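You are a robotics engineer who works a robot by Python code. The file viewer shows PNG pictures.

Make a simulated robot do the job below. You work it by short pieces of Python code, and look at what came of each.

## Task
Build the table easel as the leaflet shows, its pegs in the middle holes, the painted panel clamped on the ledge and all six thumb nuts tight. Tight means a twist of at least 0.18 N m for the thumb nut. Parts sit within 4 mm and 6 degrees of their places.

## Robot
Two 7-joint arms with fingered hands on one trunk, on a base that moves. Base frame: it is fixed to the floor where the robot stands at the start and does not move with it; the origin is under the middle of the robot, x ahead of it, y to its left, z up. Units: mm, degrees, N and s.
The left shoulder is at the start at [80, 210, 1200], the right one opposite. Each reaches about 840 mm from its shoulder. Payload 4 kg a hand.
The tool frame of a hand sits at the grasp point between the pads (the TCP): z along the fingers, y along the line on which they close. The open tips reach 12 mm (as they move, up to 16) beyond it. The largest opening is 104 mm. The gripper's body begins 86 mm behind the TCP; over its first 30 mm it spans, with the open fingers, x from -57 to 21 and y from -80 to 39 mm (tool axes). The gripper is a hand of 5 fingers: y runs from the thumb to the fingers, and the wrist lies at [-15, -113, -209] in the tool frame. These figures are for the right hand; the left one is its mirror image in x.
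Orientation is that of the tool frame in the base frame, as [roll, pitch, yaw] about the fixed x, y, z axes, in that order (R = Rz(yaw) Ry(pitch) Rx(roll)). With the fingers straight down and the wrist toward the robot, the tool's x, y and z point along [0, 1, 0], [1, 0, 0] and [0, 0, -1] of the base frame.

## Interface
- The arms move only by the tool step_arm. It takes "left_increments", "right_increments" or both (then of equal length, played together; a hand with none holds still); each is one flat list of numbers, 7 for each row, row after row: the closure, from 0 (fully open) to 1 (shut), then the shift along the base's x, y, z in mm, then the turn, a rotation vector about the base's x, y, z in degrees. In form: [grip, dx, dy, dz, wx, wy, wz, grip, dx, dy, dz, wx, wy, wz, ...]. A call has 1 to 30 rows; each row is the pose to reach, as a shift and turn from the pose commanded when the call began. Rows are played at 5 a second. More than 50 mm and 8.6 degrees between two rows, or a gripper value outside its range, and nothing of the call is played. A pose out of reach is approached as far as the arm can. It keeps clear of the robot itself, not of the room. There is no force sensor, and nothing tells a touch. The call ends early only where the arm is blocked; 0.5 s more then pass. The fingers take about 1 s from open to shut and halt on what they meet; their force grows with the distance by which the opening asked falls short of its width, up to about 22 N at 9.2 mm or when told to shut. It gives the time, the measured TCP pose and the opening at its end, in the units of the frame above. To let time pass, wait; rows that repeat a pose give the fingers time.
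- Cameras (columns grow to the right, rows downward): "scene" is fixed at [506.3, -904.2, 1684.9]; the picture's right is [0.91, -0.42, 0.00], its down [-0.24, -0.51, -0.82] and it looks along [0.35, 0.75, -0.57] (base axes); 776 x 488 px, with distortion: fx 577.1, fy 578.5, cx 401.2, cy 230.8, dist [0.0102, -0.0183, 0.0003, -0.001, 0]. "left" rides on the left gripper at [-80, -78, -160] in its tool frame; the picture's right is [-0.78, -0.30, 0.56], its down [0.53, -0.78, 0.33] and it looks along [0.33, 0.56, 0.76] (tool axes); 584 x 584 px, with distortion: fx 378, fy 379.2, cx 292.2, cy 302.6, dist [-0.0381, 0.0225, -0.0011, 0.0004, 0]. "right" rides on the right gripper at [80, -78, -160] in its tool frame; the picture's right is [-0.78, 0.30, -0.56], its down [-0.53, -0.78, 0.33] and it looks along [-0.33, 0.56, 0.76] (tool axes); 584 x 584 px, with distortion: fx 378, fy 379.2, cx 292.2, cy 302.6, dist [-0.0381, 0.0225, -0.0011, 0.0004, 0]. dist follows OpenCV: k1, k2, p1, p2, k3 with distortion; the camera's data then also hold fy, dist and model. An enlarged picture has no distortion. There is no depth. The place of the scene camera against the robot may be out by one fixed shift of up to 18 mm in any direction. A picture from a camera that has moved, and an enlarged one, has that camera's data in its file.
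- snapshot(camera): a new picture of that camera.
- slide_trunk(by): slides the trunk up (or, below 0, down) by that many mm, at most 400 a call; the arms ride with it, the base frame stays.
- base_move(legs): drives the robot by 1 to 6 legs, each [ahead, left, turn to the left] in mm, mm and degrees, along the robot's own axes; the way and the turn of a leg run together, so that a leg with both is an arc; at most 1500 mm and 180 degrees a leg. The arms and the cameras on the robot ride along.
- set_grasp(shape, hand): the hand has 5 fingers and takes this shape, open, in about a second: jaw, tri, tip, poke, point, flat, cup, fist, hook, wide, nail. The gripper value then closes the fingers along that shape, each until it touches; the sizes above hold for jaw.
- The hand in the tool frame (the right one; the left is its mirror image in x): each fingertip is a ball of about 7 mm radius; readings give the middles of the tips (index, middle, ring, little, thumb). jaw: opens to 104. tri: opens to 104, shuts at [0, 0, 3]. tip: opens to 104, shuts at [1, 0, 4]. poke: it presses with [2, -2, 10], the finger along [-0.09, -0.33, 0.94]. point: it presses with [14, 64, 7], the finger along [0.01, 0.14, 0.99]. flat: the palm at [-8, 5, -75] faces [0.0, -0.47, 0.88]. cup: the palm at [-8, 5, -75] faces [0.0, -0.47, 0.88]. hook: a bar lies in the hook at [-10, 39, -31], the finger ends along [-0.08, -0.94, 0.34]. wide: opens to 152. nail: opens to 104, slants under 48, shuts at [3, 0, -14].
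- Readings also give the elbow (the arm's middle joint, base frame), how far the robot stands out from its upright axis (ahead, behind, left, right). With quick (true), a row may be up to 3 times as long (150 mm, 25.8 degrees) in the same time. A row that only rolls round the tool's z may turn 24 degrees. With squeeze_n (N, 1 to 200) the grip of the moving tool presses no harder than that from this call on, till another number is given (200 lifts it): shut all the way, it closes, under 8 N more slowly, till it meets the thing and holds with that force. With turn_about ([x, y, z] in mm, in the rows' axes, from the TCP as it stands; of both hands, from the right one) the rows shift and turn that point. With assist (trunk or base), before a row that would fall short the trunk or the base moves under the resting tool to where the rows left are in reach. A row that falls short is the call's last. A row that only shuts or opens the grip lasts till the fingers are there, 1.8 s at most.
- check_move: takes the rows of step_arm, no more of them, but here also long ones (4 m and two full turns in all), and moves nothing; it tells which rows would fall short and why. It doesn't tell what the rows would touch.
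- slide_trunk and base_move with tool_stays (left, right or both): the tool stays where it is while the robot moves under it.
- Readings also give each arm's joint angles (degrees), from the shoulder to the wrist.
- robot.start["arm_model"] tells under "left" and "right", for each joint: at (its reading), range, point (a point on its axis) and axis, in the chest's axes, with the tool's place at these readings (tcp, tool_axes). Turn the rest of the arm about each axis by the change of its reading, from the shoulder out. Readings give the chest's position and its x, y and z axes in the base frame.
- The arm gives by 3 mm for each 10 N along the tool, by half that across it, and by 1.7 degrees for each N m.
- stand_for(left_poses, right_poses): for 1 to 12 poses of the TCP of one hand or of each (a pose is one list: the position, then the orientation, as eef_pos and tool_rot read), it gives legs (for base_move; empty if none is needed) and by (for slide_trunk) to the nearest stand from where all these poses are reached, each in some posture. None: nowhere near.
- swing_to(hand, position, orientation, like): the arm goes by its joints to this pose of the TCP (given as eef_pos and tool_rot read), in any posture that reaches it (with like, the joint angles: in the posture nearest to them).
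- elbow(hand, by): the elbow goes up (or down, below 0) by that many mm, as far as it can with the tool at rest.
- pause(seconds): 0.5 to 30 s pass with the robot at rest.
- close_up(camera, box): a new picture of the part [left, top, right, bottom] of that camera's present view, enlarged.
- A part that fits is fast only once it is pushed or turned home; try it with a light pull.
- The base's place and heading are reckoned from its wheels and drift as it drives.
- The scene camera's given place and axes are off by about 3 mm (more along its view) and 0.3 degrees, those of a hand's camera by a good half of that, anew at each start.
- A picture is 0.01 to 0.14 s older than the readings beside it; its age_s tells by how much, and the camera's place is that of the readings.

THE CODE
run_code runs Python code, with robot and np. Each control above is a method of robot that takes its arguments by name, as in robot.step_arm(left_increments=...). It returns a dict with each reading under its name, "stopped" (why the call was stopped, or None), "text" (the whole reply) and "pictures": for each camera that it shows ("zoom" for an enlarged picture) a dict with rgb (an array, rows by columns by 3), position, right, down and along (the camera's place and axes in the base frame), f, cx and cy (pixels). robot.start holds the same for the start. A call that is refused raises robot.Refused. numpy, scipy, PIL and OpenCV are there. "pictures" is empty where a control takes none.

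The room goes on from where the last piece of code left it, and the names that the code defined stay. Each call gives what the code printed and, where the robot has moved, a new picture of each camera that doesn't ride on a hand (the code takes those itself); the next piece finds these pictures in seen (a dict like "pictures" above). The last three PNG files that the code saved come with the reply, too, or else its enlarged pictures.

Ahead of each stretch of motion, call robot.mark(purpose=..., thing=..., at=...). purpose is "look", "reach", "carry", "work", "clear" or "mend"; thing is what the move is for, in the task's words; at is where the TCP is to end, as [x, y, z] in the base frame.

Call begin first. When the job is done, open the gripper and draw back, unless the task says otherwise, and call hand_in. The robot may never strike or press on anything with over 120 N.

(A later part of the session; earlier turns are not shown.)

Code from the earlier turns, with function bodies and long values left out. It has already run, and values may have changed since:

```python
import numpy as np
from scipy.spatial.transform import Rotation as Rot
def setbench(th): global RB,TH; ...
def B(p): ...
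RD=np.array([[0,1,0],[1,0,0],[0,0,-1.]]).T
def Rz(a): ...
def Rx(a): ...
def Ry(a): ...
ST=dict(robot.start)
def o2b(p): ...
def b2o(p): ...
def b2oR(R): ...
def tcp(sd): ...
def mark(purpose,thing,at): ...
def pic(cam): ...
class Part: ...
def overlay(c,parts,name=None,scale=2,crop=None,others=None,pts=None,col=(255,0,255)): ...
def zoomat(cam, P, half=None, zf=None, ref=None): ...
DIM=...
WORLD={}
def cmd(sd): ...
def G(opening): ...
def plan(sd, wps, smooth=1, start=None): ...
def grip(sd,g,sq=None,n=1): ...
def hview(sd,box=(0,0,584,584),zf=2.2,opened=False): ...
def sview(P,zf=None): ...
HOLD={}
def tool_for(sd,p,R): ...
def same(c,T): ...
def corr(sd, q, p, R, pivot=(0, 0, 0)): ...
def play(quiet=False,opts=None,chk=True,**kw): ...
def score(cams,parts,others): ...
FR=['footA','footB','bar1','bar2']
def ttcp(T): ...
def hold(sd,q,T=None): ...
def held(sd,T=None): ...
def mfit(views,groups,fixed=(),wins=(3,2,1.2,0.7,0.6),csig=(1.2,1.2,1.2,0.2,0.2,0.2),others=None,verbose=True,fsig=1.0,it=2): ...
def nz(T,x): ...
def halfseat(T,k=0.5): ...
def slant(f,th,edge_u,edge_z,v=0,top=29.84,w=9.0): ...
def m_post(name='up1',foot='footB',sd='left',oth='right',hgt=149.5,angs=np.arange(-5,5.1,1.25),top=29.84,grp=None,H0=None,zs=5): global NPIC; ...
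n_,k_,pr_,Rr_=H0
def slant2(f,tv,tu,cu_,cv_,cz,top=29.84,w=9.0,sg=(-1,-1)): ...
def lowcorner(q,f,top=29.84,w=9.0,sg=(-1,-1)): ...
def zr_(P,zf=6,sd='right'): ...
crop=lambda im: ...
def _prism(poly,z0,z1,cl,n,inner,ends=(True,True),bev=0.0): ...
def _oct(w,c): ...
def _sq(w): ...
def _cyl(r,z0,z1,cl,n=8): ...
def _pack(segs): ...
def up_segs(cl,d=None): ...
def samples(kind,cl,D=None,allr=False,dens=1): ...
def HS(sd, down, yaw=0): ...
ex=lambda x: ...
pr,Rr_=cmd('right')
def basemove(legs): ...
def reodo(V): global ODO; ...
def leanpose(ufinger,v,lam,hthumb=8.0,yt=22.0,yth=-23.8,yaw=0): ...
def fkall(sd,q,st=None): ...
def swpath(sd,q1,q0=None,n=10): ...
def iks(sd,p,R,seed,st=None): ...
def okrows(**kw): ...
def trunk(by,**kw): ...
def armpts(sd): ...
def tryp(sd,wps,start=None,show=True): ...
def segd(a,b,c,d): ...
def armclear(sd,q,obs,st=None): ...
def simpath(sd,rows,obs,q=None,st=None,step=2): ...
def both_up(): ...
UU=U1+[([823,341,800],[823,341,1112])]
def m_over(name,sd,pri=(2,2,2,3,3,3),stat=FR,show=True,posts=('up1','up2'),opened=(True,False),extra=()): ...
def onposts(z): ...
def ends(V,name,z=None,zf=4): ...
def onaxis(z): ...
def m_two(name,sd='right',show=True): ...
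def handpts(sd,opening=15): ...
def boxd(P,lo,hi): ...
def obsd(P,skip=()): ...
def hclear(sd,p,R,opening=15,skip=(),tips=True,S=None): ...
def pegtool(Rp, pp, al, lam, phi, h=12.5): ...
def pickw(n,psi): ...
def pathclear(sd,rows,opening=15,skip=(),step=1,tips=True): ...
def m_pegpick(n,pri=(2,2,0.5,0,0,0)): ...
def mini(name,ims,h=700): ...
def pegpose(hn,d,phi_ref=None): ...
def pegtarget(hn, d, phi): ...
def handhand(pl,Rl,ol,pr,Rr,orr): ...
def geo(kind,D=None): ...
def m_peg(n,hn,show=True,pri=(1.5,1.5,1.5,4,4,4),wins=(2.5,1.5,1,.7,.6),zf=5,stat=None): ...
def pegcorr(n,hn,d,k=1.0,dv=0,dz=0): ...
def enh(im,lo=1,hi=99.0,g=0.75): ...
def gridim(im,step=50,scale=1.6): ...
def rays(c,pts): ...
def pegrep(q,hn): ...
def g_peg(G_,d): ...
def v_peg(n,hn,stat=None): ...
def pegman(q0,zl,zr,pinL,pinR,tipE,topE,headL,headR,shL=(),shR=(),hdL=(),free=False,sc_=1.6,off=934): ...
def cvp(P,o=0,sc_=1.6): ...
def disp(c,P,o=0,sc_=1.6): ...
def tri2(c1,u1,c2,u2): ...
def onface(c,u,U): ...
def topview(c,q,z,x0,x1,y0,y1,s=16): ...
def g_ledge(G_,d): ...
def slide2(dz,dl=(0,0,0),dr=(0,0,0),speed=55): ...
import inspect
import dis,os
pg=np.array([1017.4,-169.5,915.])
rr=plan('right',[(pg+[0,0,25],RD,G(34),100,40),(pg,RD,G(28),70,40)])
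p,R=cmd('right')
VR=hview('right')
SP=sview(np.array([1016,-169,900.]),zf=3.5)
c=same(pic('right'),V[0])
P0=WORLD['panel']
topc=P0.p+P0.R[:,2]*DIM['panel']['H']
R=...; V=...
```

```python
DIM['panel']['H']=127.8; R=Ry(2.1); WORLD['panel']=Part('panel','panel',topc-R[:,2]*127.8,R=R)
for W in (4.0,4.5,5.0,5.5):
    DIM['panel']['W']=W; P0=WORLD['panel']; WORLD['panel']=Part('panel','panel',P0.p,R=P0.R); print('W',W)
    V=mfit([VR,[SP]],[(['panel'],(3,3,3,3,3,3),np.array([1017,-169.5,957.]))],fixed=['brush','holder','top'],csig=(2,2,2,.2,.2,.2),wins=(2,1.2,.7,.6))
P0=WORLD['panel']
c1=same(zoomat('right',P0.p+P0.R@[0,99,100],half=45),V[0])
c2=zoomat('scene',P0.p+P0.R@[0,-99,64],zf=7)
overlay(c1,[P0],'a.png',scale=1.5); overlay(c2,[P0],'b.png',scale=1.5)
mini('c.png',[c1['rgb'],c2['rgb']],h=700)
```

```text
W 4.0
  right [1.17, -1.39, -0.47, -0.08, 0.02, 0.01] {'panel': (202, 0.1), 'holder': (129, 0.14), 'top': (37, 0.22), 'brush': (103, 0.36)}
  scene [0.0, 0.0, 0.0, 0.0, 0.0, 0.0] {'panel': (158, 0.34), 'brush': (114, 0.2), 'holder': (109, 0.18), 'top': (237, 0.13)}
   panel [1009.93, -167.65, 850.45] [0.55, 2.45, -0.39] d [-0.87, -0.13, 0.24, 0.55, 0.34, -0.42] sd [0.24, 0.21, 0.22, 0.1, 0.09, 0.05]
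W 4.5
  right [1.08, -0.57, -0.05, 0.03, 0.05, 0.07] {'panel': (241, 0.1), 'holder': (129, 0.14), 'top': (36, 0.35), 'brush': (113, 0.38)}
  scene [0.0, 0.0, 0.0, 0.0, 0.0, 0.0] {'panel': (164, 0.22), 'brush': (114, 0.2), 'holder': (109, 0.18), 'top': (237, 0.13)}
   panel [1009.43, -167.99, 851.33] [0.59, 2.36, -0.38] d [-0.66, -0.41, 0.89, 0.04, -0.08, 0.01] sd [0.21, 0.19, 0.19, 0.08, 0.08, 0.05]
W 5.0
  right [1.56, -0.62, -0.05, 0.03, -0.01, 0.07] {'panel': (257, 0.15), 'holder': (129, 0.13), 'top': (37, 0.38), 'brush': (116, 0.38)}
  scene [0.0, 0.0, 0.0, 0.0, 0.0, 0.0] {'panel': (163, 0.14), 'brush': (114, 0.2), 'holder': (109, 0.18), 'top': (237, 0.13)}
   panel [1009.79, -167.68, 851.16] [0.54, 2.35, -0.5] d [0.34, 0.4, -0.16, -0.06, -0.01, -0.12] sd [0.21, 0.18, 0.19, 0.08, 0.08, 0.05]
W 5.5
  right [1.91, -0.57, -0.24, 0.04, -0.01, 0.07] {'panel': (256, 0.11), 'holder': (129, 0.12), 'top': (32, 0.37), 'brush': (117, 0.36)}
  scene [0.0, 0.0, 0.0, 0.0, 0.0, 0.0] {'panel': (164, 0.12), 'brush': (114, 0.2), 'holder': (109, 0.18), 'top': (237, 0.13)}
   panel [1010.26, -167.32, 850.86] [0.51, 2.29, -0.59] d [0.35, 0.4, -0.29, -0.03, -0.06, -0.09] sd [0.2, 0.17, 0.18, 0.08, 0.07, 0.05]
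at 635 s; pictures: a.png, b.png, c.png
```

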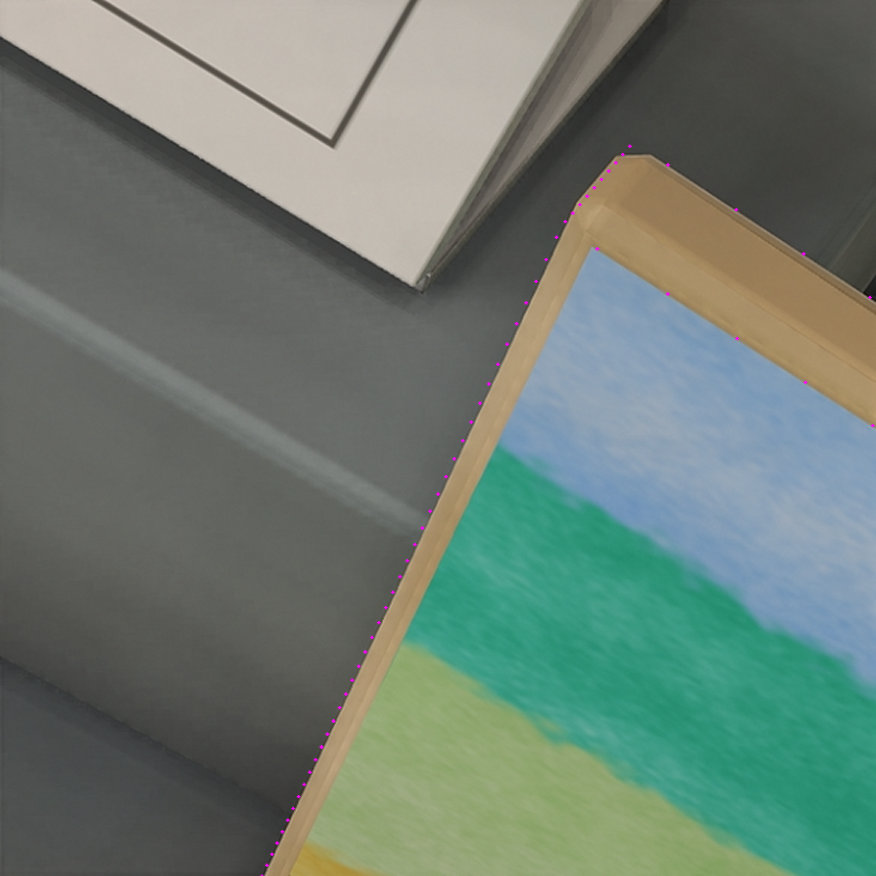

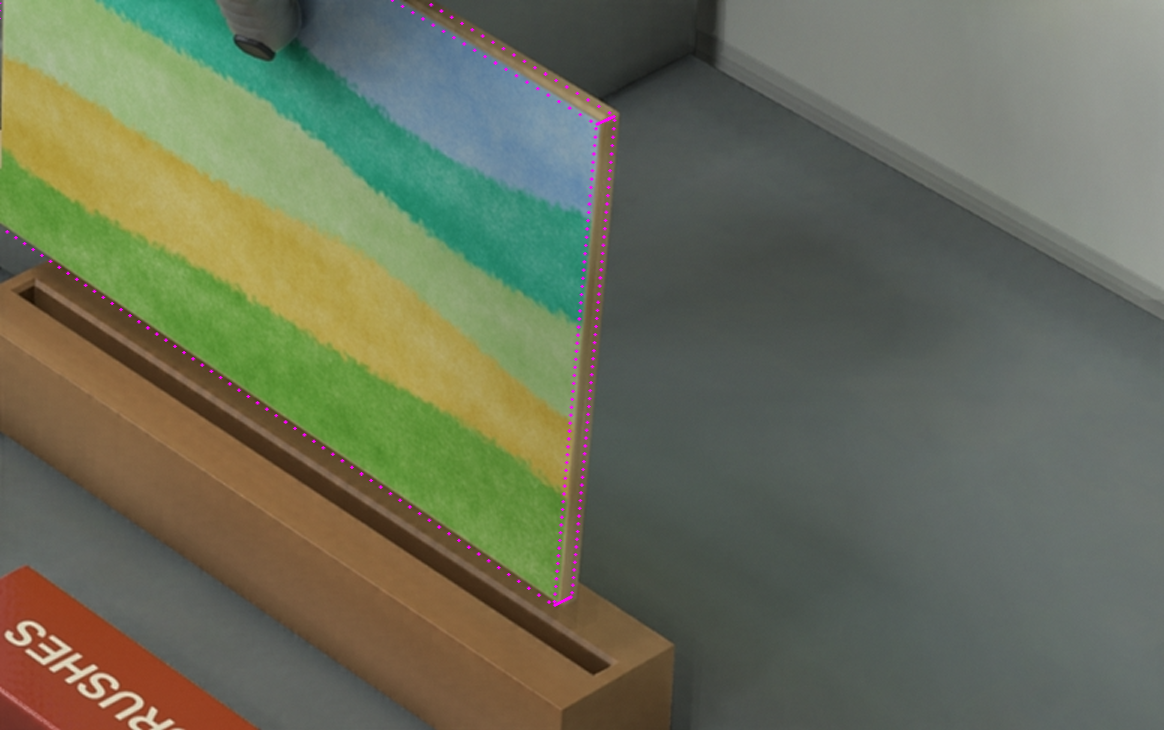

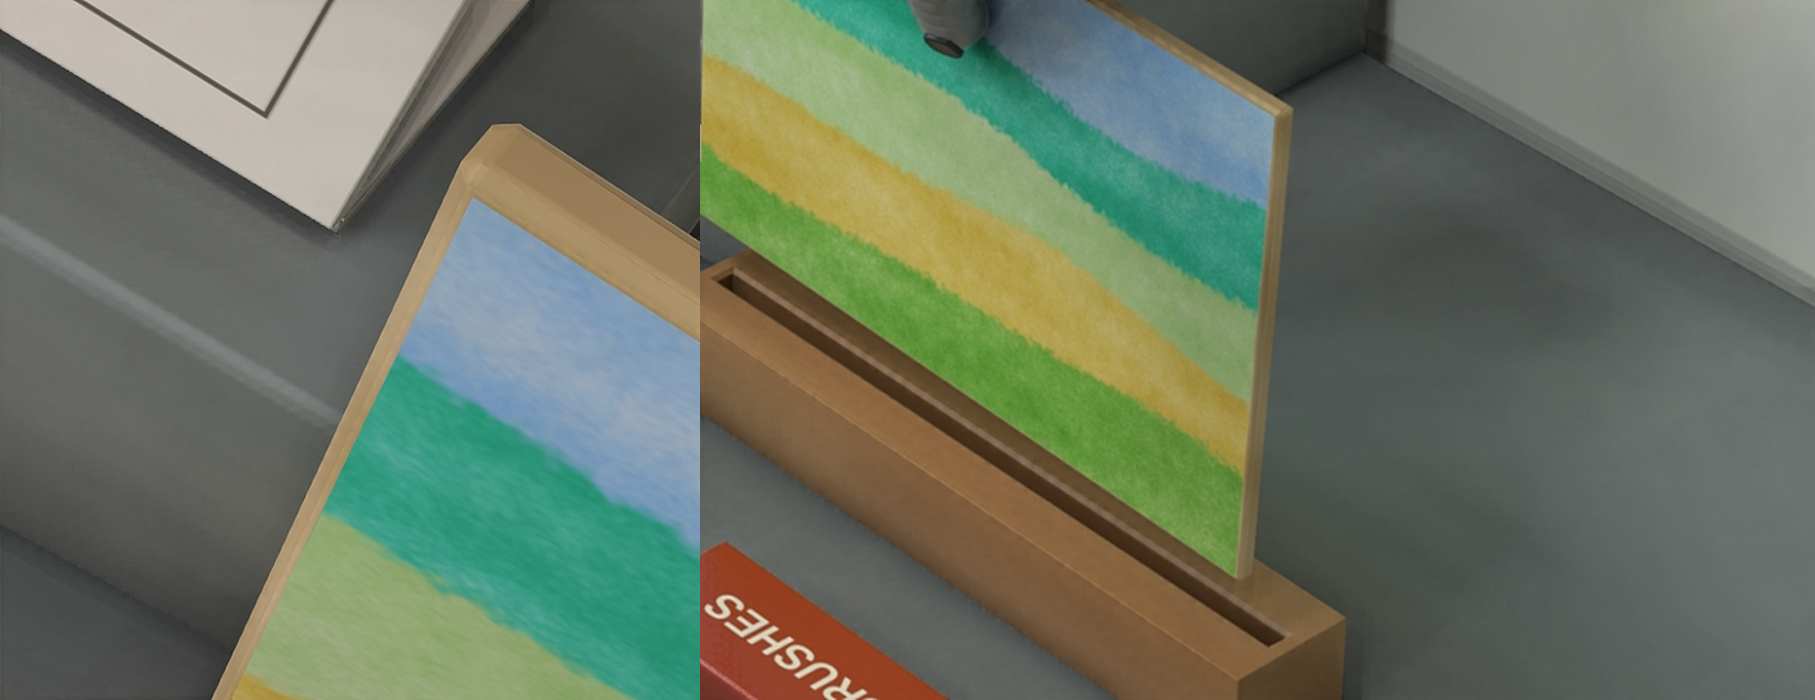

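```python
halfseat(V[0],0.8); hold('right',WORLD['panel'],V[0])
VL=hview('left',opened=True); SL=sview(np.array([822,260,880.]),zf=4)
V2=mfit([VL,[SL]],[(['ledge'],(1,1,2,1,1,1))],fixed=FR+['rail','up1','up2'],csig=(2,2,2,.2,.2,.2))
L=WORLD['ledge']
def panel_at(z,du=0,dv=0,tilt=0,lean=0):
    L=WORLD['ledge']; yaw=np.degrees(np.arctan2(L.R[1,0],L.R[0,0]))
    g=L.p+L.R@[-DIM['ledge']['G'],0,DIM['ledge']['H']]
    R=Rz(yaw)@Rx(tilt)@Ry(lean)
    return g+Rz(yaw)@[du,dv,z],R
print(panel_at(0))
pt,Rt=tool_for('right',*panel_at(12,du=-1))
print(pt,Rot.from_matrix(Rt@RD.T).as_euler('xyz',degrees=True))
wr=[(np.array([990,-150,1010.]),Rt,1,180,40),(np.array([850,-30,1085.]),Rt,1,220,40),(np.array([795,60,1130.]),Rt,1,220,40),(np.array([792,170,1142.]),Rt,1,200,40),(np.array([794,255,1135.]),Rt,1,160,40),(np.array([800,pt[1],1090.]),Rt,1,120,40),(pt,Rt,1,70,40)]
rr=tryp('right',wr)
simpath('right',rr,UU)
print(pathclear('right',rr,opening=5,skip=('panel',)))
n_,k_,pr_,Rr_=HOLD['right']
for p,R,g in rr[::2]:
    b=p+R@pr_; Rp=R@Rr_; print((b+Rp@[0,100,0]).round(0),(b+Rp@[0,-100,0]).round(0))
```

```text
in hand [1.54, -4.47, 111.25] [-179.4, -2.1, 90.8] tcp [1015.1, -168.7, 962.1] cmd off [-0.4, 0.2, 0.3]
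  left [-1.21, 4.02, -1.09, 0.34, -0.14, -0.43] {'up2': (274, 0.13), 'ledge': (453, 0.16), 'footA': (129, 0.16), 'footB': (37, 0.21), 'bar1': (167, 0.11), 'rail': (91, 0.16), 'up1': (69, 0.11), 'bar2': (83, 0.18)}
  scene [0.0, 0.0, 0.0, 0.0, 0.0, 0.0] {'ledge': (100, 0.48), 'footA': (26, 0.66), 'footB': (27, 0.41), 'bar1': (43, 0.36), 'bar2': (84, 0.45), 'rail': (80, 0.79), 'up1': (30, 0.59), 'up2': (2, 0.65)}
   ledge [822.2, 261.71, 904.04] [-0.07, -0.43, -0.54] d [-0.61, 0.99, 0.77, -0.03, -0.71, 0.0] sd [0.07, 0.14, 0.11, 0.08, 0.2, 0.04]
(array([805.95, 261.9 , 927.71]), array([[ 1.  ,  0.01,  0.  ],
       [-0.01,  1.  ,  0.  ],
       [ 0.  ,  0.  ,  1.  ]]))
[ 805.34  261.54 1051.06] [-0.6  -2.1   0.25]
20 Traceback (most recent call last):
  File "code319", line 14, in <module>
    rr=tryp('right',wr)
  File "code228", line 4, in tryp
    t=robot.check_move(**{sd+'_increments':incs(sd,rows[::-1][::st][::-1])})['text'].split('\n')[0]; print(t[:230]); return rows
                                           ~~~~^^^^^^^^^^^^^^^^^^^^^^^^^^^
  File "code15", line 9, in b2o
    def b2o(p): return W(Rz(-ODO[2])@(np.array(p,float)-PIV-np.r_[ODO[:2],0])+PIV)
                       ~^^^^^^^^^^^^^^^^^^^^^^^^^^^^^^^^^^^^^^^^^^^^^^^^^^^^^^^^^^
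TypeError: 'float' object is not callable
at 635 s; pictures: 5473_zoom.png, 5474_zoom.png, 5475_zoom.png
```

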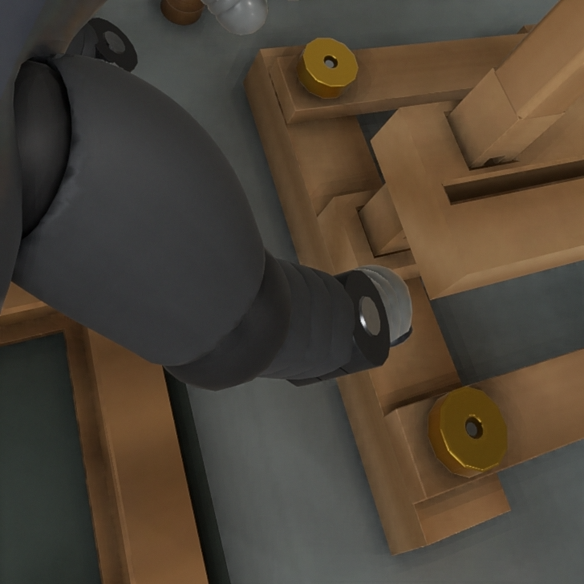

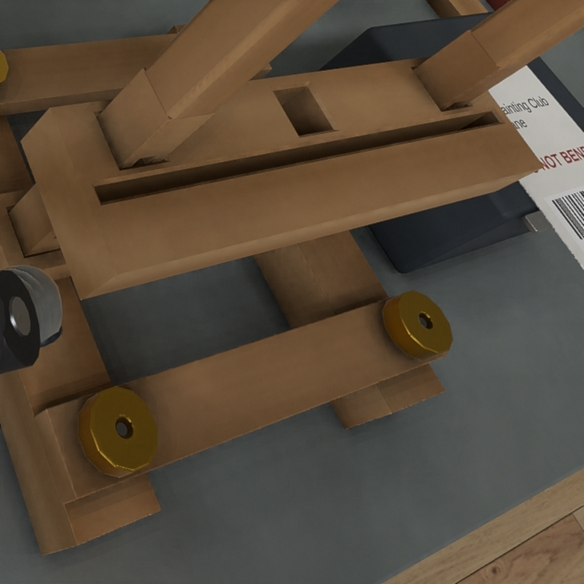

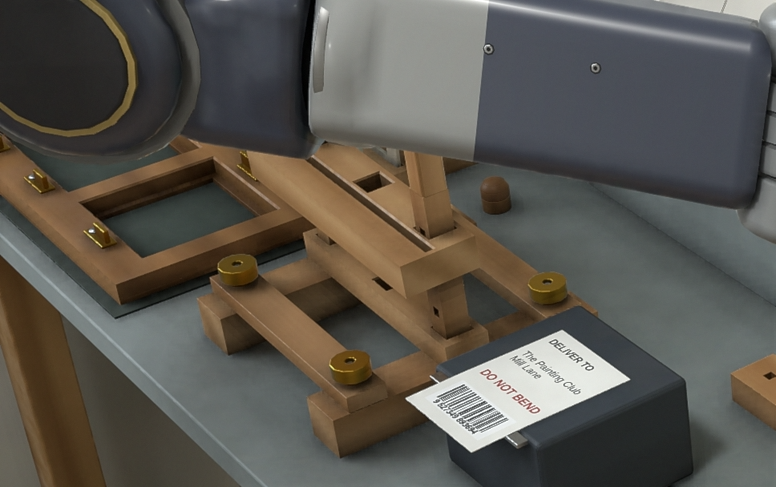

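```python
dis.dis(B); dis.dis(o2b); dis.dis(b2oR)
import types
def gl(code):
    s=set(i.argval for i in dis.get_instructions(code) if i.opname=='LOAD_GLOBAL')
    for c_ in code.co_consts:
        if hasattr(c_,'co_code'): s|=gl(c_)
    return s
USED={}
for n_,f_ in list(globals().items()):
    if isinstance(f_,types.FunctionType) and f_.__code__.co_filename.startswith('code'):
        for g_ in gl(f_.__code__): USED.setdefault(g_,[]).append(n_)
import builtins
print({k_:(type(globals().get(k_)).__name__,v_[:3]) for k_,v_ in USED.items() if len(k_)<=3 and not hasattr(builtins,k_)})
```

```text
8           RESUME                   0
              LOAD_GLOBAL              0 (np)
              LOAD_ATTR                3 (array + NULL|self)
              LOAD_FAST                0 (p)
              LOAD_GLOBAL              4 (float)
              CALL                     2
              LOAD_GLOBAL              6 (RB)
              BINARY_OP                4 (@)
              RETURN_VALUE
  7           RESUME                   0
              LOAD_GLOBAL              1 (Rz + NULL)
              LOAD_GLOBAL              2 (ODO)
              LOAD_CONST               1 (2)
              BINARY_SUBSCR
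              CALL                     1
              LOAD_GLOBAL              5 (B + NULL)
              LOAD_FAST                0 (p)
              CALL                     1
              LOAD_GLOBAL              6 (PIV)
              BINARY_OP               10 (-)
              BINARY_OP                4 (@)
              LOAD_GLOBAL              6 (PIV)
              BINARY_OP                0 (+)
              LOAD_GLOBAL              8 (np)
              LOAD_ATTR               10 (r_)
              LOAD_GLOBAL              2 (ODO)
              LOAD_CONST               0 (None)
              LOAD_CONST               1 (2)
              BINARY_SLICE
              LOAD_CONST               2 (0)
              BUILD_TUPLE              2
              BINARY_SUBSCR
              BINARY_OP                0 (+)
              RETURN_VALUE
 10           RESUME                   0
              LOAD_GLOBAL              0 (RB)
              LOAD_GLOBAL              3 (Rz + NULL)
              LOAD_GLOBAL              4 (ODO)
              LOAD_CONST               1 (2)
              BINARY_SUBSCR
              UNARY_NEGATIVE
              CALL                     1
              BINARY_OP                4 (@)
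              LOAD_FAST                0 (R)
              BINARY_OP                4 (@)
              RETURN_VALUE
{'np': ('module', ['Kd', 'Rc', 'proj']), 'Kd': ('function', ['proj', 'ray']), 'Rc': ('function', ['proj', 'ray', 'tob']), 'cv2': ('module', ['ray', 'render', 'ortho']), 'ray': ('function', ['atz', 'tri', 'hgt']), 'cu': ('function', ['mosaic']), 'Rot': ('type', ['adj', 'setbench', 'Rz']), 'adj': ('function', ['fixs']), 'SC': ('tuple', ['fixs']), 'RB': ('ndarray', ['B', 'pose', 'o2bR']), 'W': ('float', ['orthob', 'pose', 'b2o']), 'h': ('function', ['pz', 'hgt']), 'B': ('function', ['pz', 'o2b', 'tob']), 'Z0': ('float64', ['pz', 'hgt', 'setframe']), 'atz': ('function', ['pz', 'hgt', 'reg']), 'hgt': ('function', ['show']), 'pz': ('function', ['show']), 'rpy': ('function', ['pose', 'swing', 'mfit']), 'Rz': ('function', ['tochest', 'yawrange', 'o2b']), 'ARM': ('dict', ['follow', 'best', 'yawrange']), 'RD': ('ndarray', ['yawrange', 'status', 'nutpose']), 'ODO': ('ndarray', ['o2b', 'o2bR', 'b2o']), 'PIV': ('ndarray', ['o2b', 'b2o', 'recal']), 'ST': ('dict', ['upd', 'tcp', 'stand']), 'o2b': ('function', ['tcp', 'stand', 'status']), 'TH': ('float64', ['stand']), 'b2o': ('function', ['mark', 'play', 'swing']), 'tcp': ('function', ['status', 'nutview', 'armpts']), 'HE': ('dict', ['recal']), 'tob': ('function', ['pic', 'zoom']), 'DIM': ('dict', ['geo', 'barpose', 'setdim']), 'GEO': ('dict', ['geo']), 'CMD': ('dict', ['play', 'trim', 'seat']), 'err': ('function', ['play', 'swing', 'basemove']), 'upd': ('function', ['play', 'shape', 'swing']), 'fkb': ('function', ['swingpred', 'f', 'fkall']), 'cmd': ('function', ['hold2', 'turnrows', 'nutlook']), 'ba': ('BA', ['setdim', 'bacams']), 'fit': ('function', ['fitm', 'fitnut', 'frameupd']), 'pic': ('function', ['nutview', 'both',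 'reloc']), 'rel': ('function', ['frameupd', 'meas_up', 'm_post']), 'io': ('module', ['quiet']), 'arc': ('function', ['stroke', 'cycle']), 'FR': ('list', ['both', 'corners', 'fr']), 'ZN': ('dict', ['both', 'back', 'cycle']), 'ON': ('dict', ['both', 'back', 'turn']), 'G': ('function', ['back', 'cycle', 'ret']), 'YW': ('dict', ['back', 'cycle', 'turn']), 'TP': ('dict', ['cycle', 'setframe', 'turn']), 'P': ('ndarray', ['turn']), 'iks': ('function', ['f', 'simpath']), 'dis': ('module', ['flat', 'gl']), '_mv': ('function', ['mfit', 'm_post']), 'dy': ('float64', ['xf']), 'af1': ('ndarray', ['xf']), 'af': ('ndarray', ['xf']), 'fr2': ('function', ['look']), 'uv': ('ndarray', ['crop']), 'Ry': ('function', ['slant', 'slant2', 'HS']), 'Rx': ('function', ['slant2', 'pegtool', 'panel_at']), 'UP': ('dict', ['up_segs']), '_sq': ('function', ['up_segs']), 'nz': ('function', ['reodo']), 'geo': ('function', ['obsd']), 'LAM': ('int', ['pickw', 'pegtarget']), 'AL': ('int', ['pickw', 'pegtarget']), 'enh': ('function', ['v_peg', 'topview']), 'gl': ('function', ['gl'])}
at 635 s; pictures: none, as the robot has not moved
```

```python
def W(p): return RB@np.array(p,float)
print(b2o(o2b([100,200,300.])), b2o(tcp('right')[0]), ST['right_eef_pos'])
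SAFE={k_:globals()[k_] for k_ in USED if k_ in globals() and isinstance(globals()[k_],types.FunctionType)}
def okglob():
    bad=[k_ for k_,v_ in SAFE.items() if not callable(globals().get(k_))]
    for k_ in bad: globals()[k_]=SAFE[k_]
    if bad: print('restored',bad)
rr=tryp('right',wr)
simpath('right',rr,UU)
print(pathclear('right',rr,opening=5,skip=('panel',)))
n_,k_,pr_,Rr_=HOLD['right']
for p,R,g in rr[::2]:
    b_=p+R@pr_; Rp=R@Rr_; print((b_+Rp@[0,100,0]).round(0),(b_+Rp@[0,-100,0]).round(0))
```

```text
[100. 200. 300.] [1015.2  129.5  960.6] [1015.2, 129.5, 960.6]
20 every row is in reach
0 [1008.0, -163.0, 977.0] q [46, 84, -108, 92, 47, -51, 65] e 0.0 elb [714.0, -403.0, 1273.0] clear 370
2 [963.0, -127.0, 1025.0] q [46, 88, -104, 106, 46, -62, 74] e 0.0 elb [714.0, -404.0, 1295.0] clear 326
4 [901.0, -74.0, 1058.0] q [40, 91, -100, 118, 47, -76, 86] e 0.0 elb [738.0, -382.0, 1307.0] clear 264
6 [843.0, -18.0, 1091.0] q [26, 93, -93, 124, 53, -92, 98] e 0.0 elb [780.0, -326.0, 1319.0] clear 203
8 [802.0, 50.0, 1125.0] q [7, 96, -86, 120, 61, -104, 107] e 0.0 elb [814.0, -233.0, 1333.0] clear 150
10 [793.0, 128.0, 1137.0] q [-9, 98, -87, 106, 62, -107, 109] e 0.0 elb [818.0, -149.0, 1340.0] clear 105
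12 [793.0, 199.0, 1140.0] q [-22, 98, -89, 91, 61, -105, 106] e 0.0 elb [804.0, -84.0, 1341.0] clear 95
14 [795.0, 254.0, 1128.0] q [-31, 96, -91, 77, 59, -102, 104] e 0.0 elb [786.0, -38.0, 1334.0] clear 111
16 [801.0, 261.0, 1086.0] q [-32, 92, -95, 75, 56, -98, 105] e 0.0 elb [786.0, -32.0, 1312.0] clear 89
18 [804.0, 262.0, 1058.0] q [-32, 89, -97, 74, 54, -95, 106] e 0.0 elb [786.0, -32.0, 1298.0] clear 82
19 [805.0, 262.0, 1051.0] q [-32, 88, -97, 74, 53, -95, 107] e 0.0 elb [786.0, -32.0, 1295.0] clear 81
[(130.1, 'shelf'), (150.7, 'shelf'), (168.9, 'shelf'), (187.1, 'up1'), (169.8, 'up1'), (160.4, 'up1'), (158.1, 'up1'), (141.5, 'up1'), (111.6, 'up1'), (77.0, 'up1'), (42.2, 'up1'), (23.2, 'up1'), (22.7, 'up1'), (39.8, 'up1'), (57.8, 'up1'), (53.1, 'up1'), (38.1, 'up1'), (29.4, 'up1'), (24.3, 'up1'), (23.8, 'up1')]
[1005.  -62.  866.] [1003. -262.  865.]
[963. -26. 913.] [ 961. -226.  913.]
[902.  26. 946.] [ 900. -174.  946.]
[844.  82. 979.] [ 842. -118.  979.]
[ 802.  151. 1013.] [ 800.  -49. 1013.]
[ 794.  228. 1026.] [ 792.   28. 1026.]
[ 793.  300. 1028.] [ 791.  100. 1028.]
[ 795.  355. 1017.] [ 794.  155. 1017.]
[801. 362. 974.] [799. 162. 974.]
[805. 362. 947.] [803. 162. 947.]
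at 635 s; pictures: scene
```

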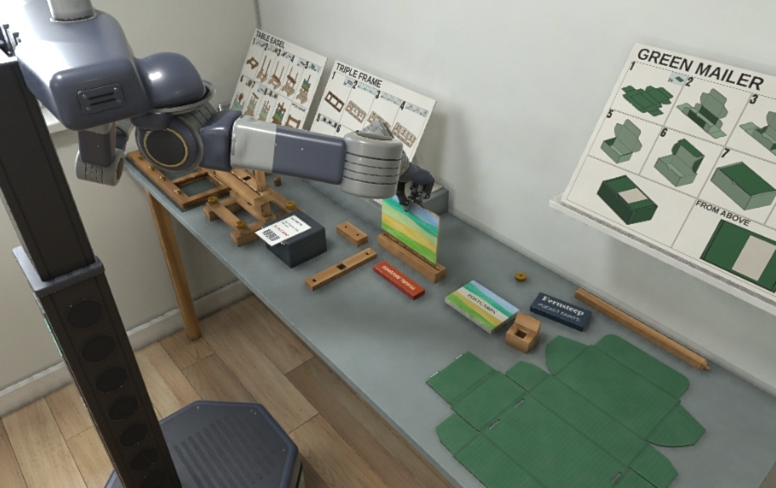

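```python
pt,Rt=tool_for('right',*panel_at(12,du=-2.5))
wr=[(np.array([990,-150,1010.]),Rt,1,160,40),(np.array([845,-40,1085.]),Rt,1,200,40),(np.array([789,45,1128.]),Rt,1,190,40),(np.array([788,170,1142.]),Rt,1,180,40),(np.array([790,255,1135.]),Rt,1,140,40),(np.array([797,pt[1],1090.]),Rt,1,100,40),(pt,Rt,1,60,40)]
mark('carry','painted panel',pt-[0,0,22])
play(right=plan('right',wr))
held('right')
def m_panel(show=True,pri=(3,3,3,3,3,3),wins=(4,2.5,1.5,1.0,.7,.6),led=(1,1,1,.5,.5,.5)):
    VL=hview('left',opened=True); VR=hview('right'); 
    P0=WORLD['panel']
    V=mfit([VR,VL],[(['panel'],pri,P0.p+P0.R[:,2]*110),(['ledge'],led)],fixed=FR+['rail','up1','up2'],csig=(2,2,2,.2,.2,.2),wins=wins)
    P0=WORLD['panel']; L=WORLD['ledge']
    for s in (1,-1):
        e=L.R.T@(P0.p+P0.R@[0,s*100,0]-L.p)-[-DIM['ledge']['G'],0,DIM['ledge']['H']]; print('end',s,(e-[0,s*100,0]).round(2))
    print('rel rot',Rot.from_matrix(L.R.T@P0.R).as_euler('xyz',degrees=True).round(2))
    if show:
        ps=[WORLD[n] for n in ['panel','ledge','up1','up2','rail']+FR]
        overlay(same(pic('right'),V[0]),ps,'a.png',scale=2); overlay(same(pic('left'),V[1]),ps,'b.png',scale=2)
    return V
V=m_panel()
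```

```text
right at [807.8, 261.6, 1048.7] off [3.9, 0.1, -2.4] [0.1, 0.0, -0.2] open 2.5 q [-32, 92, -102, 75, 58, -92, 109] t 640.1
  right [1.88, 4.02, -0.18, 0.5, -0.04, 0.11] {'panel': (201, 0.15), 'up2': (76, 0.24), 'ledge': (166, 0.06), 'footA': (21, 0.36), 'footB': (57, 0.06), 'bar2': (117, 0.22)}
  left [-1.09, 4.05, -1.07, 0.33, -0.15, -0.43] {'panel': (266, 0.16), 'up2': (145, 0.12), 'ledge': (329, 0.06), 'footA': (141, 0.16), 'footB': (35, 0.23), 'bar1': (171, 0.12), 'rail': (85, 0.16), 'bar2': (82, 0.18)}
   panel [802.98, 261.55, 940.02] [-0.01, 1.98, -1.19] d [3.34, -0.43, 0.24, 0.02, 1.98, -0.65] sd [0.15, 0.12, 0.19, 0.08, 0.06, 0.05]
   ledge [822.47, 260.86, 903.1] [-0.22, -1.15, -0.58] d [0.28, -0.85, -0.93, -0.16, -0.72, -0.05] sd [0.06, 0.11, 0.16, 0.07, 0.12, 0.03]
end 1 [-1.64  0.34 13.84]
end -1 [-3.74  0.35 13.17]
rel rot [ 0.19  3.14 -0.59]
at 640 s; pictures: scene, a.png, b.png
```

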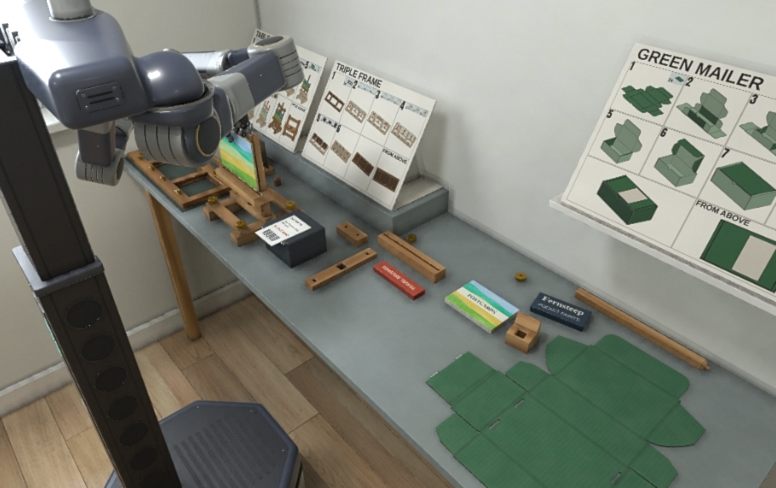

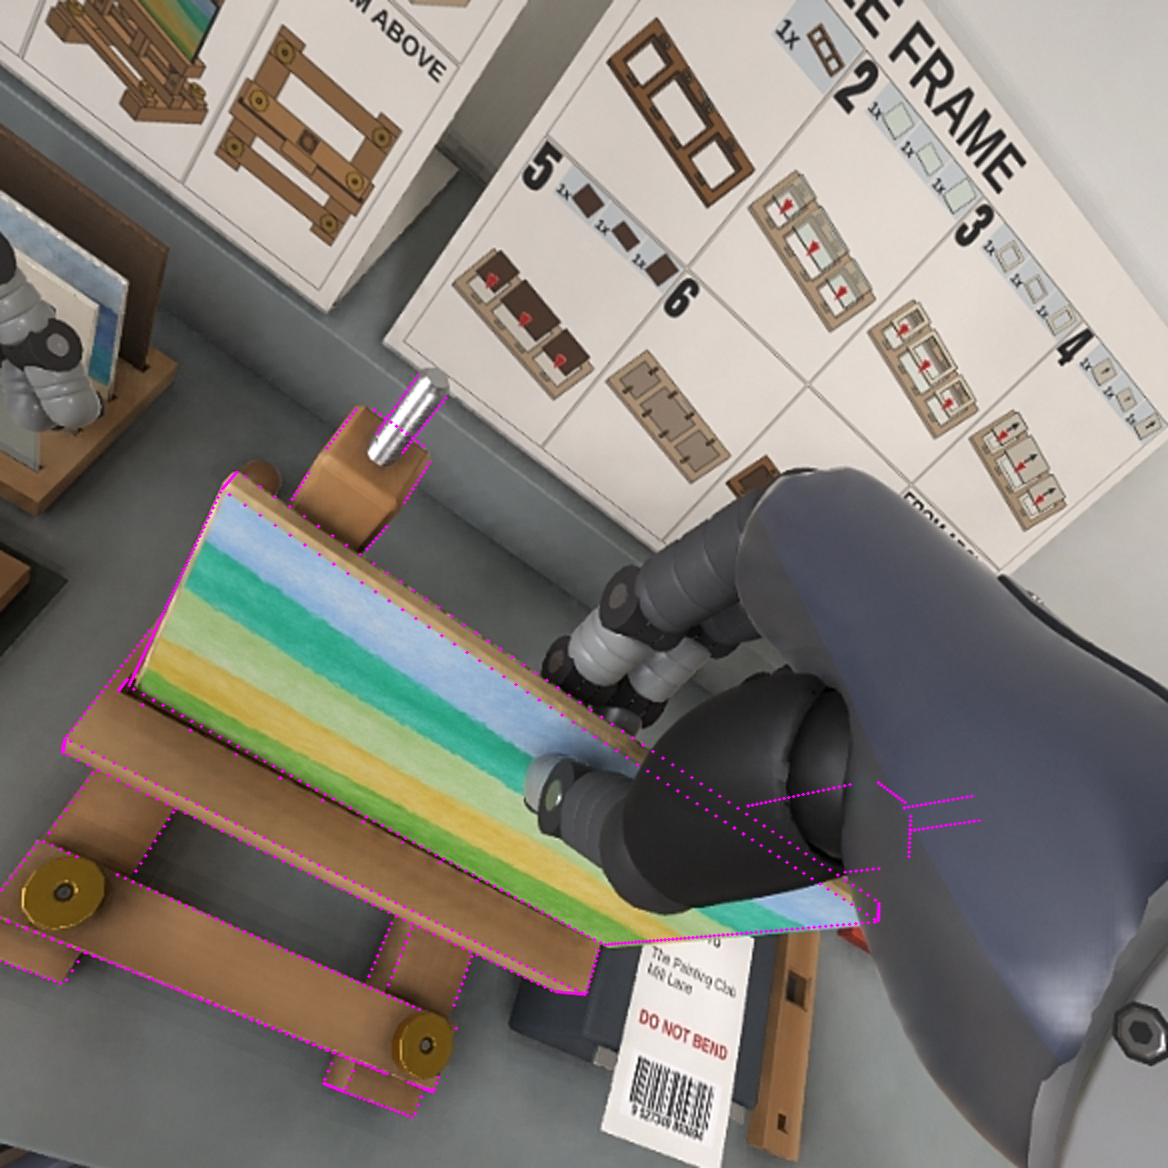

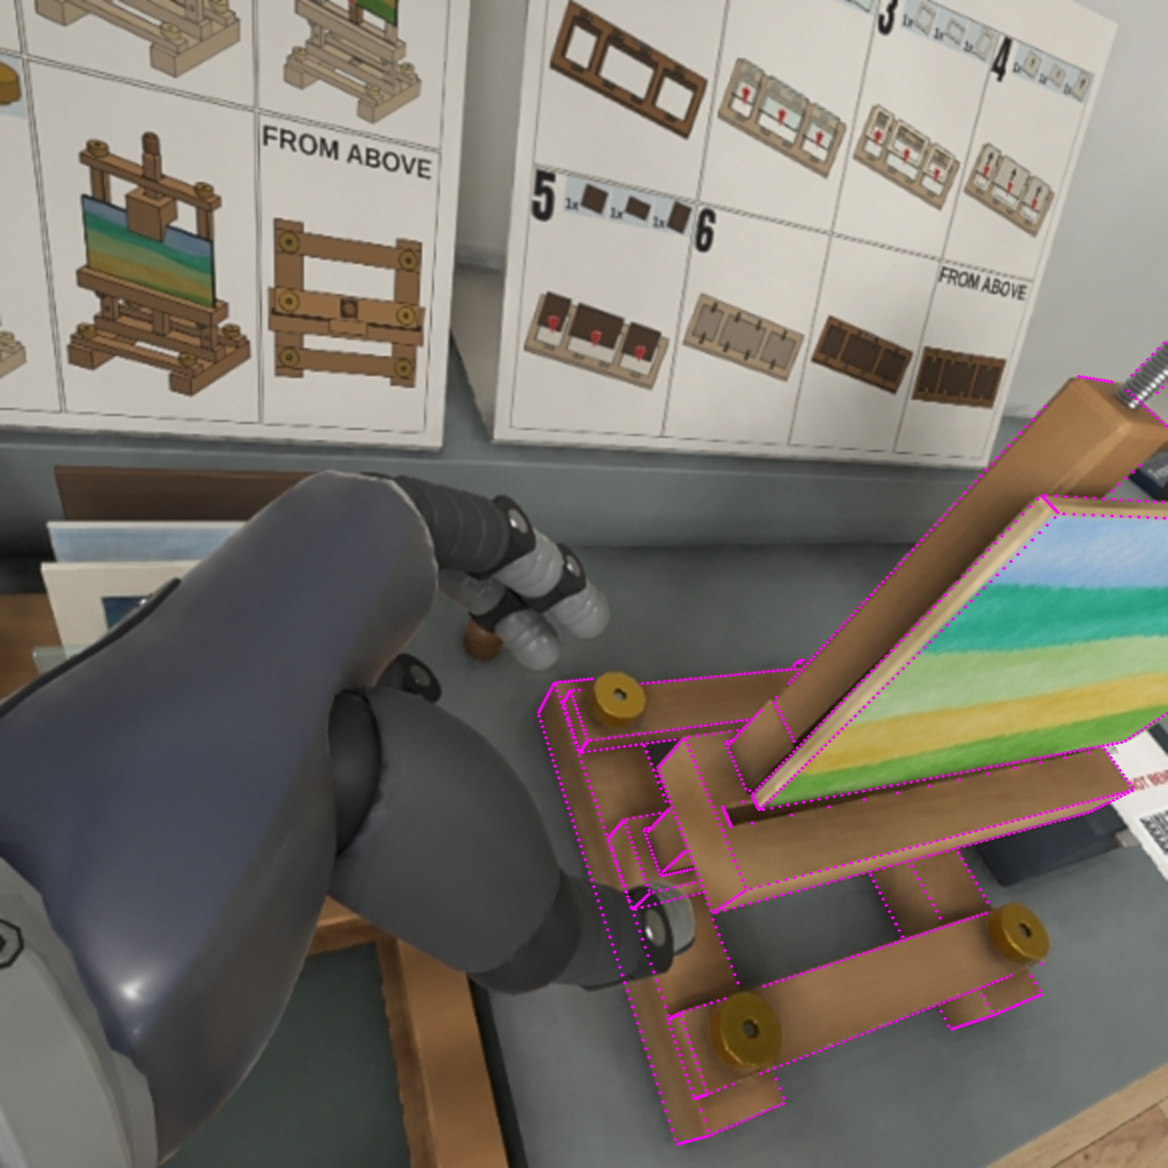

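```python
print(ST['right_fingertips'])
pt,Rt=corr('right',WORLD['panel'],*panel_at(3.2,dv=0))
print(pt-cmd('right')[0],Rot.from_matrix(Rt@RD.T).as_euler('xyz',degrees=True))
play(right=plan('right',[(pt,Rt,1,20,4)]))
p_,R_=panel_at(3.2); WORLD['panel']=Part('panel','panel',p_,R=R_)
V=m_panel(led=(.3,.3,.3,.2,.2,.2))
```

```text
[[9.9, 5.8, 4.0], [-8.0, 5.1, 3.1], [-25.4, -4.5, -65.2], [-37.8, -5.6, -70.9], [-0.5, -8.6, 2.4]]
[ -0.89  -0.4  -10.29] [-0.64 -4.09  0.86]
right at [805.7, 260.9, 1039.1] off [2.7, -0.2, -1.7] [-0.06, 0.09, -0.18] open 2.5 q [-33, 91, -104, 76, 56, -91, 112] t 641.3
  right [-0.07, 3.51, -1.03, 0.58, -0.19, 0.11] {'panel': (151, 0.22), 'up2': (82, 0.06), 'ledge': (194, 0.05), 'footA': (27, 0.14), 'footB': (92, 0.09), 'bar2': (118, 0.38)}
  left [-1.26, 4.02, -1.01, 0.33, -0.13, -0.44] {'panel': (134, 0.23), 'up2': (148, 0.12), 'ledge': (328, 0.07), 'footA': (146, 0.15), 'footB': (37, 0.23), 'bar1': (171, 0.14), 'rail': (86, 0.15), 'bar2': (83, 0.19)}
   panel [806.87, 260.31, 930.49] [-0.03, 0.77, -1.32] d [2.42, -0.79, 0.71, -0.02, 0.77, -0.74] sd [0.17, 0.12, 0.23, 0.09, 0.09, 0.06]
   ledge [822.54, 260.67, 902.91] [-0.2, -1.22, -0.57] d [0.07, -0.19, -0.19, 0.01, -0.07, 0.02] sd [0.06, 0.08, 0.13, 0.07, 0.1, 0.03]
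end 1 [ 2.31 -0.63  4.39]
end -1 [-0.32 -0.61  3.83]
rel rot [ 0.16  2.   -0.75]
at 641 s; pictures: scene, a.png, b.png
```

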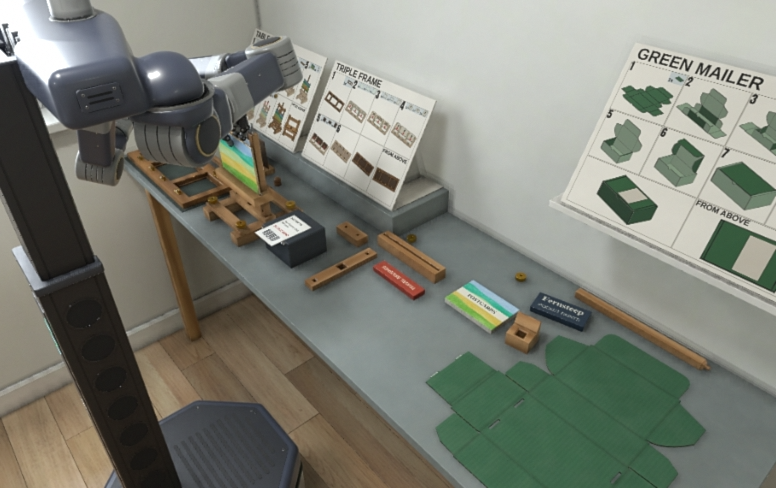

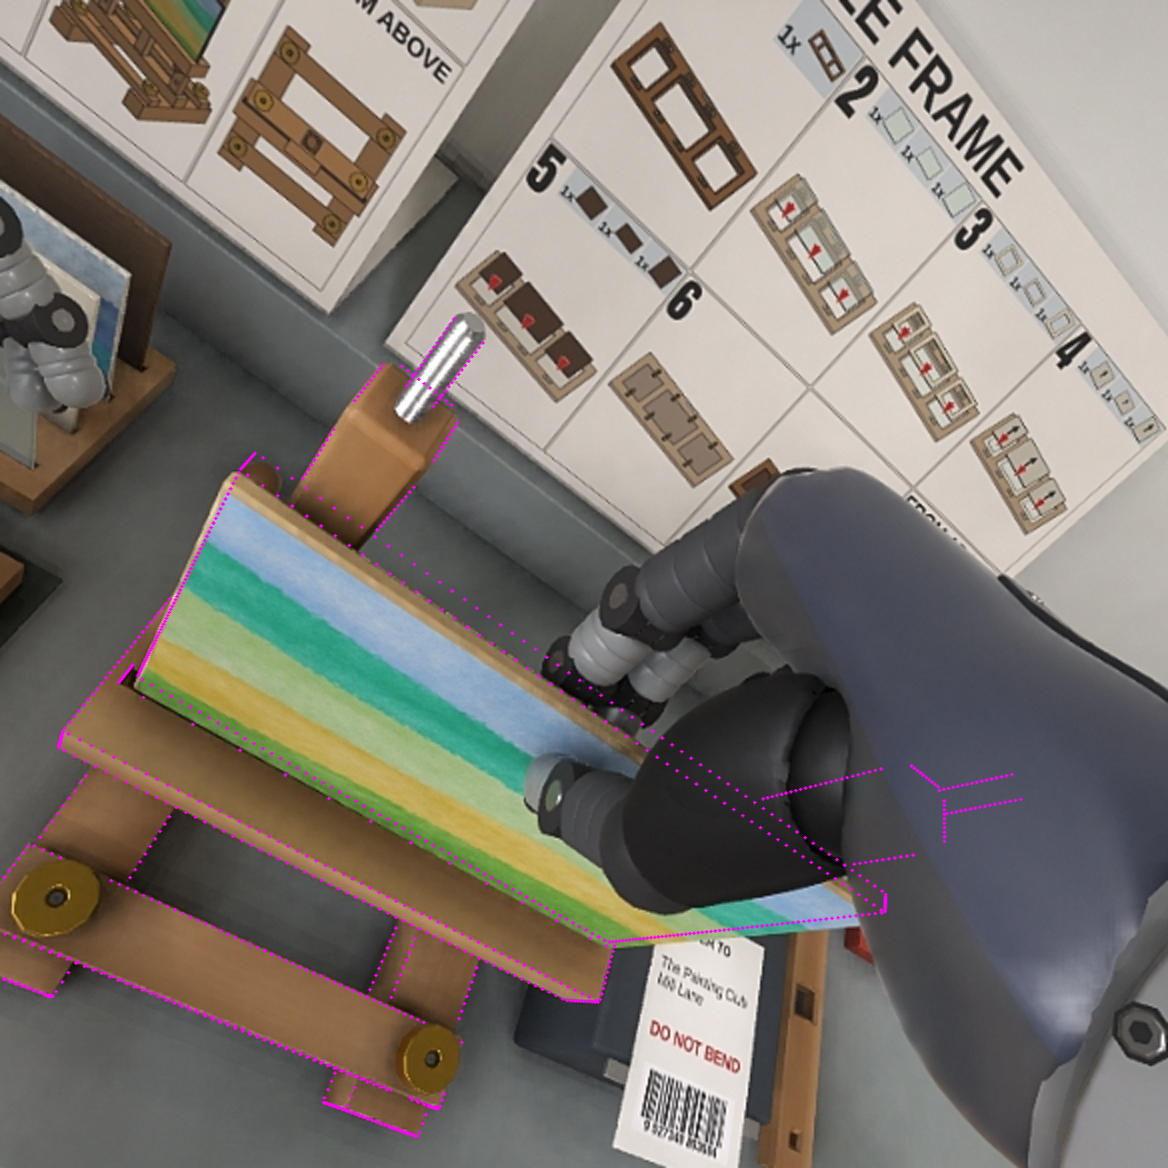

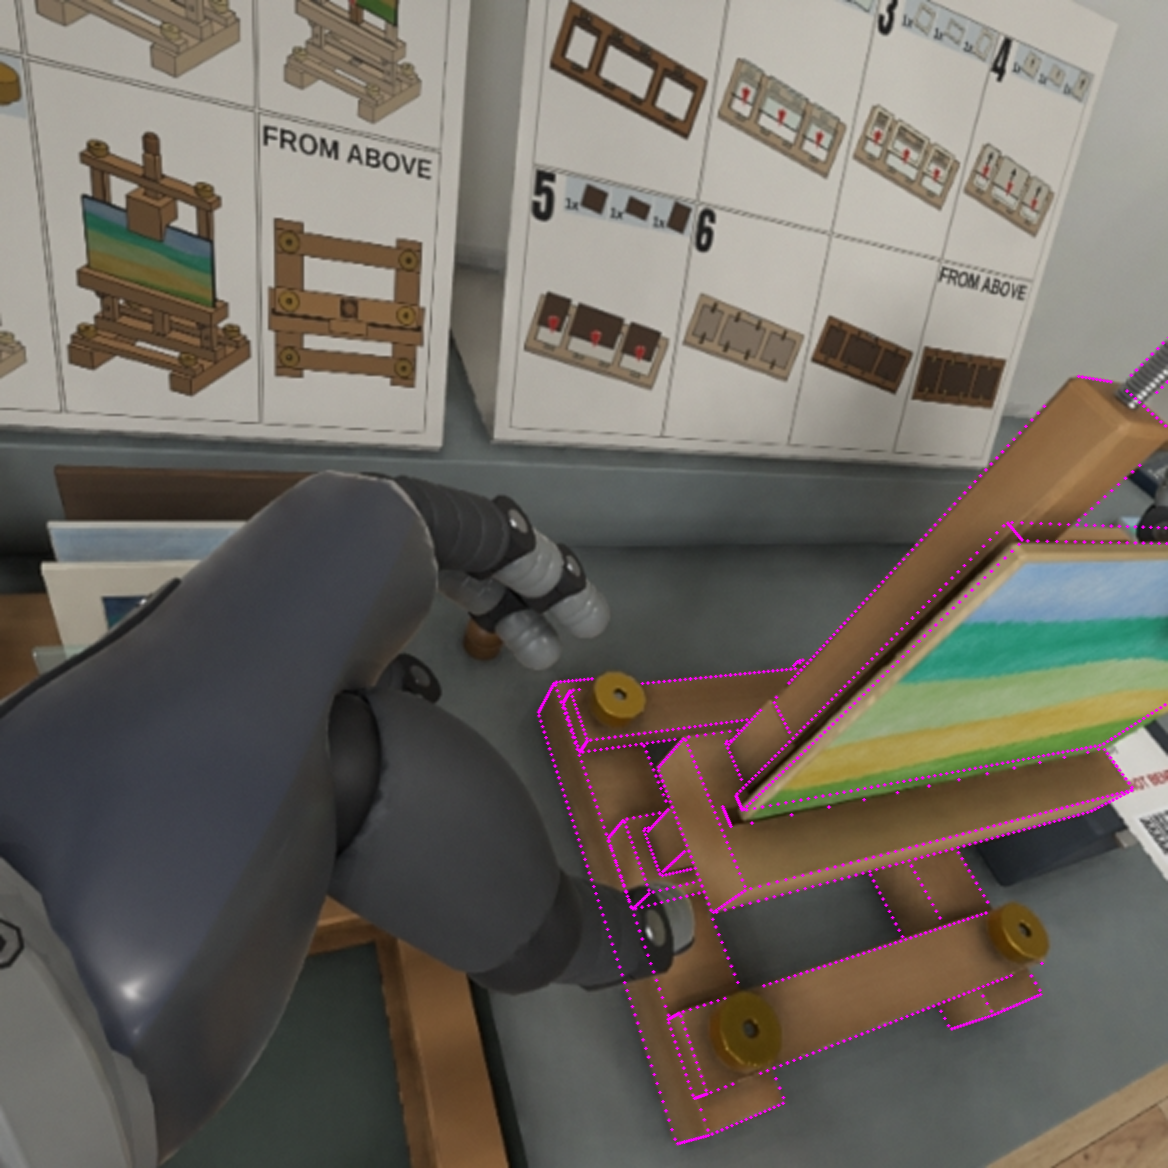

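```python
for du,ln in ((-1,0),(-0.5,0.5)):
    p_,R_=panel_at(3.2,du=du,lean=ln); WORLD['panel']=Part('panel','panel',p_,R=R_)
    V=m_panel(led=(.3,.3,.3,.2,.2,.2),wins=(1.5,1.0,.7,.6),show=False)
def v_panel(V):
    P0=WORLD['panel']; ps=[WORLD[n] for n in ['panel','ledge']]
    cs_=[same(zoomat('left',P0.p+P0.R@[0,100,0],half=35),V[1]),same(zoomat('right',P0.p+P0.R@[0,100,0],half=30),V[0]),zoomat('scene',P0.p+P0.R@[0,-100,0],zf=14),same(zoomat('right',P0.p+P0.R@[0,-100,0],half=30),V[0])]
    mini('a.png',[c_['rgb'] for c_ in cs_[:2]],h=700); mini('b.png',[c_['rgb'] for c_ in cs_[2:]],h=600)
    overlay(same(pic('left'),V[1]),ps,'c.png',scale=2)
v_panel(V)
```

```text
right [-0.49, 3.53, -0.27, 0.56, 0.06, 0.2] {'panel': (137, 0.14), 'up2': (90, 0.09), 'ledge': (188, 0.03), 'footA': (9, 0.24), 'footB': (70, 0.14), 'bar2': (112, 0.33)}
  left [-0.79, 1.3, -0.19, 0.04, -0.02, 0.01] {'panel': (211, 0.16), 'up2': (56, 0.24), 'ledge': (209, 0.1), 'footA': (121, 0.16), 'bar1': (169, 0.08), 'rail': (76, 0.16), 'bar2': (120, 0.07), 'footB': (29, 0.15)}
   panel [805.72, 260.47, 929.95] [0.21, 0.09, -0.53] d [0.92, -0.86, 0.39, 0.21, 0.09, 0.04] sd [0.22, 0.12, 0.23, 0.09, 0.08, 0.06]
   ledge [822.35, 261.23, 902.81] [0.03, -1.32, -0.66] d [-0.19, 0.56, -0.1, 0.24, -0.11, -0.09] sd [0.09, 0.13, 0.16, 0.08, 0.13, 0.05]
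end 1 [-0.14 -0.93  4.03]
end -1 [ 0.31 -0.93  3.41]
rel rot [0.18 1.42 0.13]
  right [-0.41, 2.51, -0.11, 0.39, 0.09, 0.26] {'panel': (140, 0.19), 'up2': (86, 0.1), 'ledge': (198, 0.03), 'footA': (9, 0.25), 'footB': (69, 0.15), 'bar2': (114, 0.33)}
  left [-0.88, 1.58, -0.28, 0.07, -0.02, -0.04] {'panel': (142, 0.27), 'up2': (55, 0.22), 'ledge': (269, 0.1), 'footA': (122, 0.15), 'bar1': (172, 0.07), 'rail': (75, 0.14), 'bar2': (120, 0.07), 'footB': (29, 0.15)}
   panel [805.98, 260.71, 929.45] [0.17, 0.96, -0.88] d [1.62, -1.05, -0.0, 0.18, 0.46, -0.22] sd [0.23, 0.11, 0.24, 0.09, 0.09, 0.06]
   ledge [822.06, 261.35, 902.92] [0.07, -1.44, -0.71] d [-0.29, 0.12, 0.1, 0.04, -0.11, -0.05] sd [0.09, 0.13, 0.16, 0.08, 0.12, 0.04]
end 1 [ 0.97 -0.8   3.29]
end -1 [ 0.36 -0.8   2.96]
rel rot [ 0.09  2.4  -0.17]
at 641 s; pictures: a.png, b.png, c.png
```

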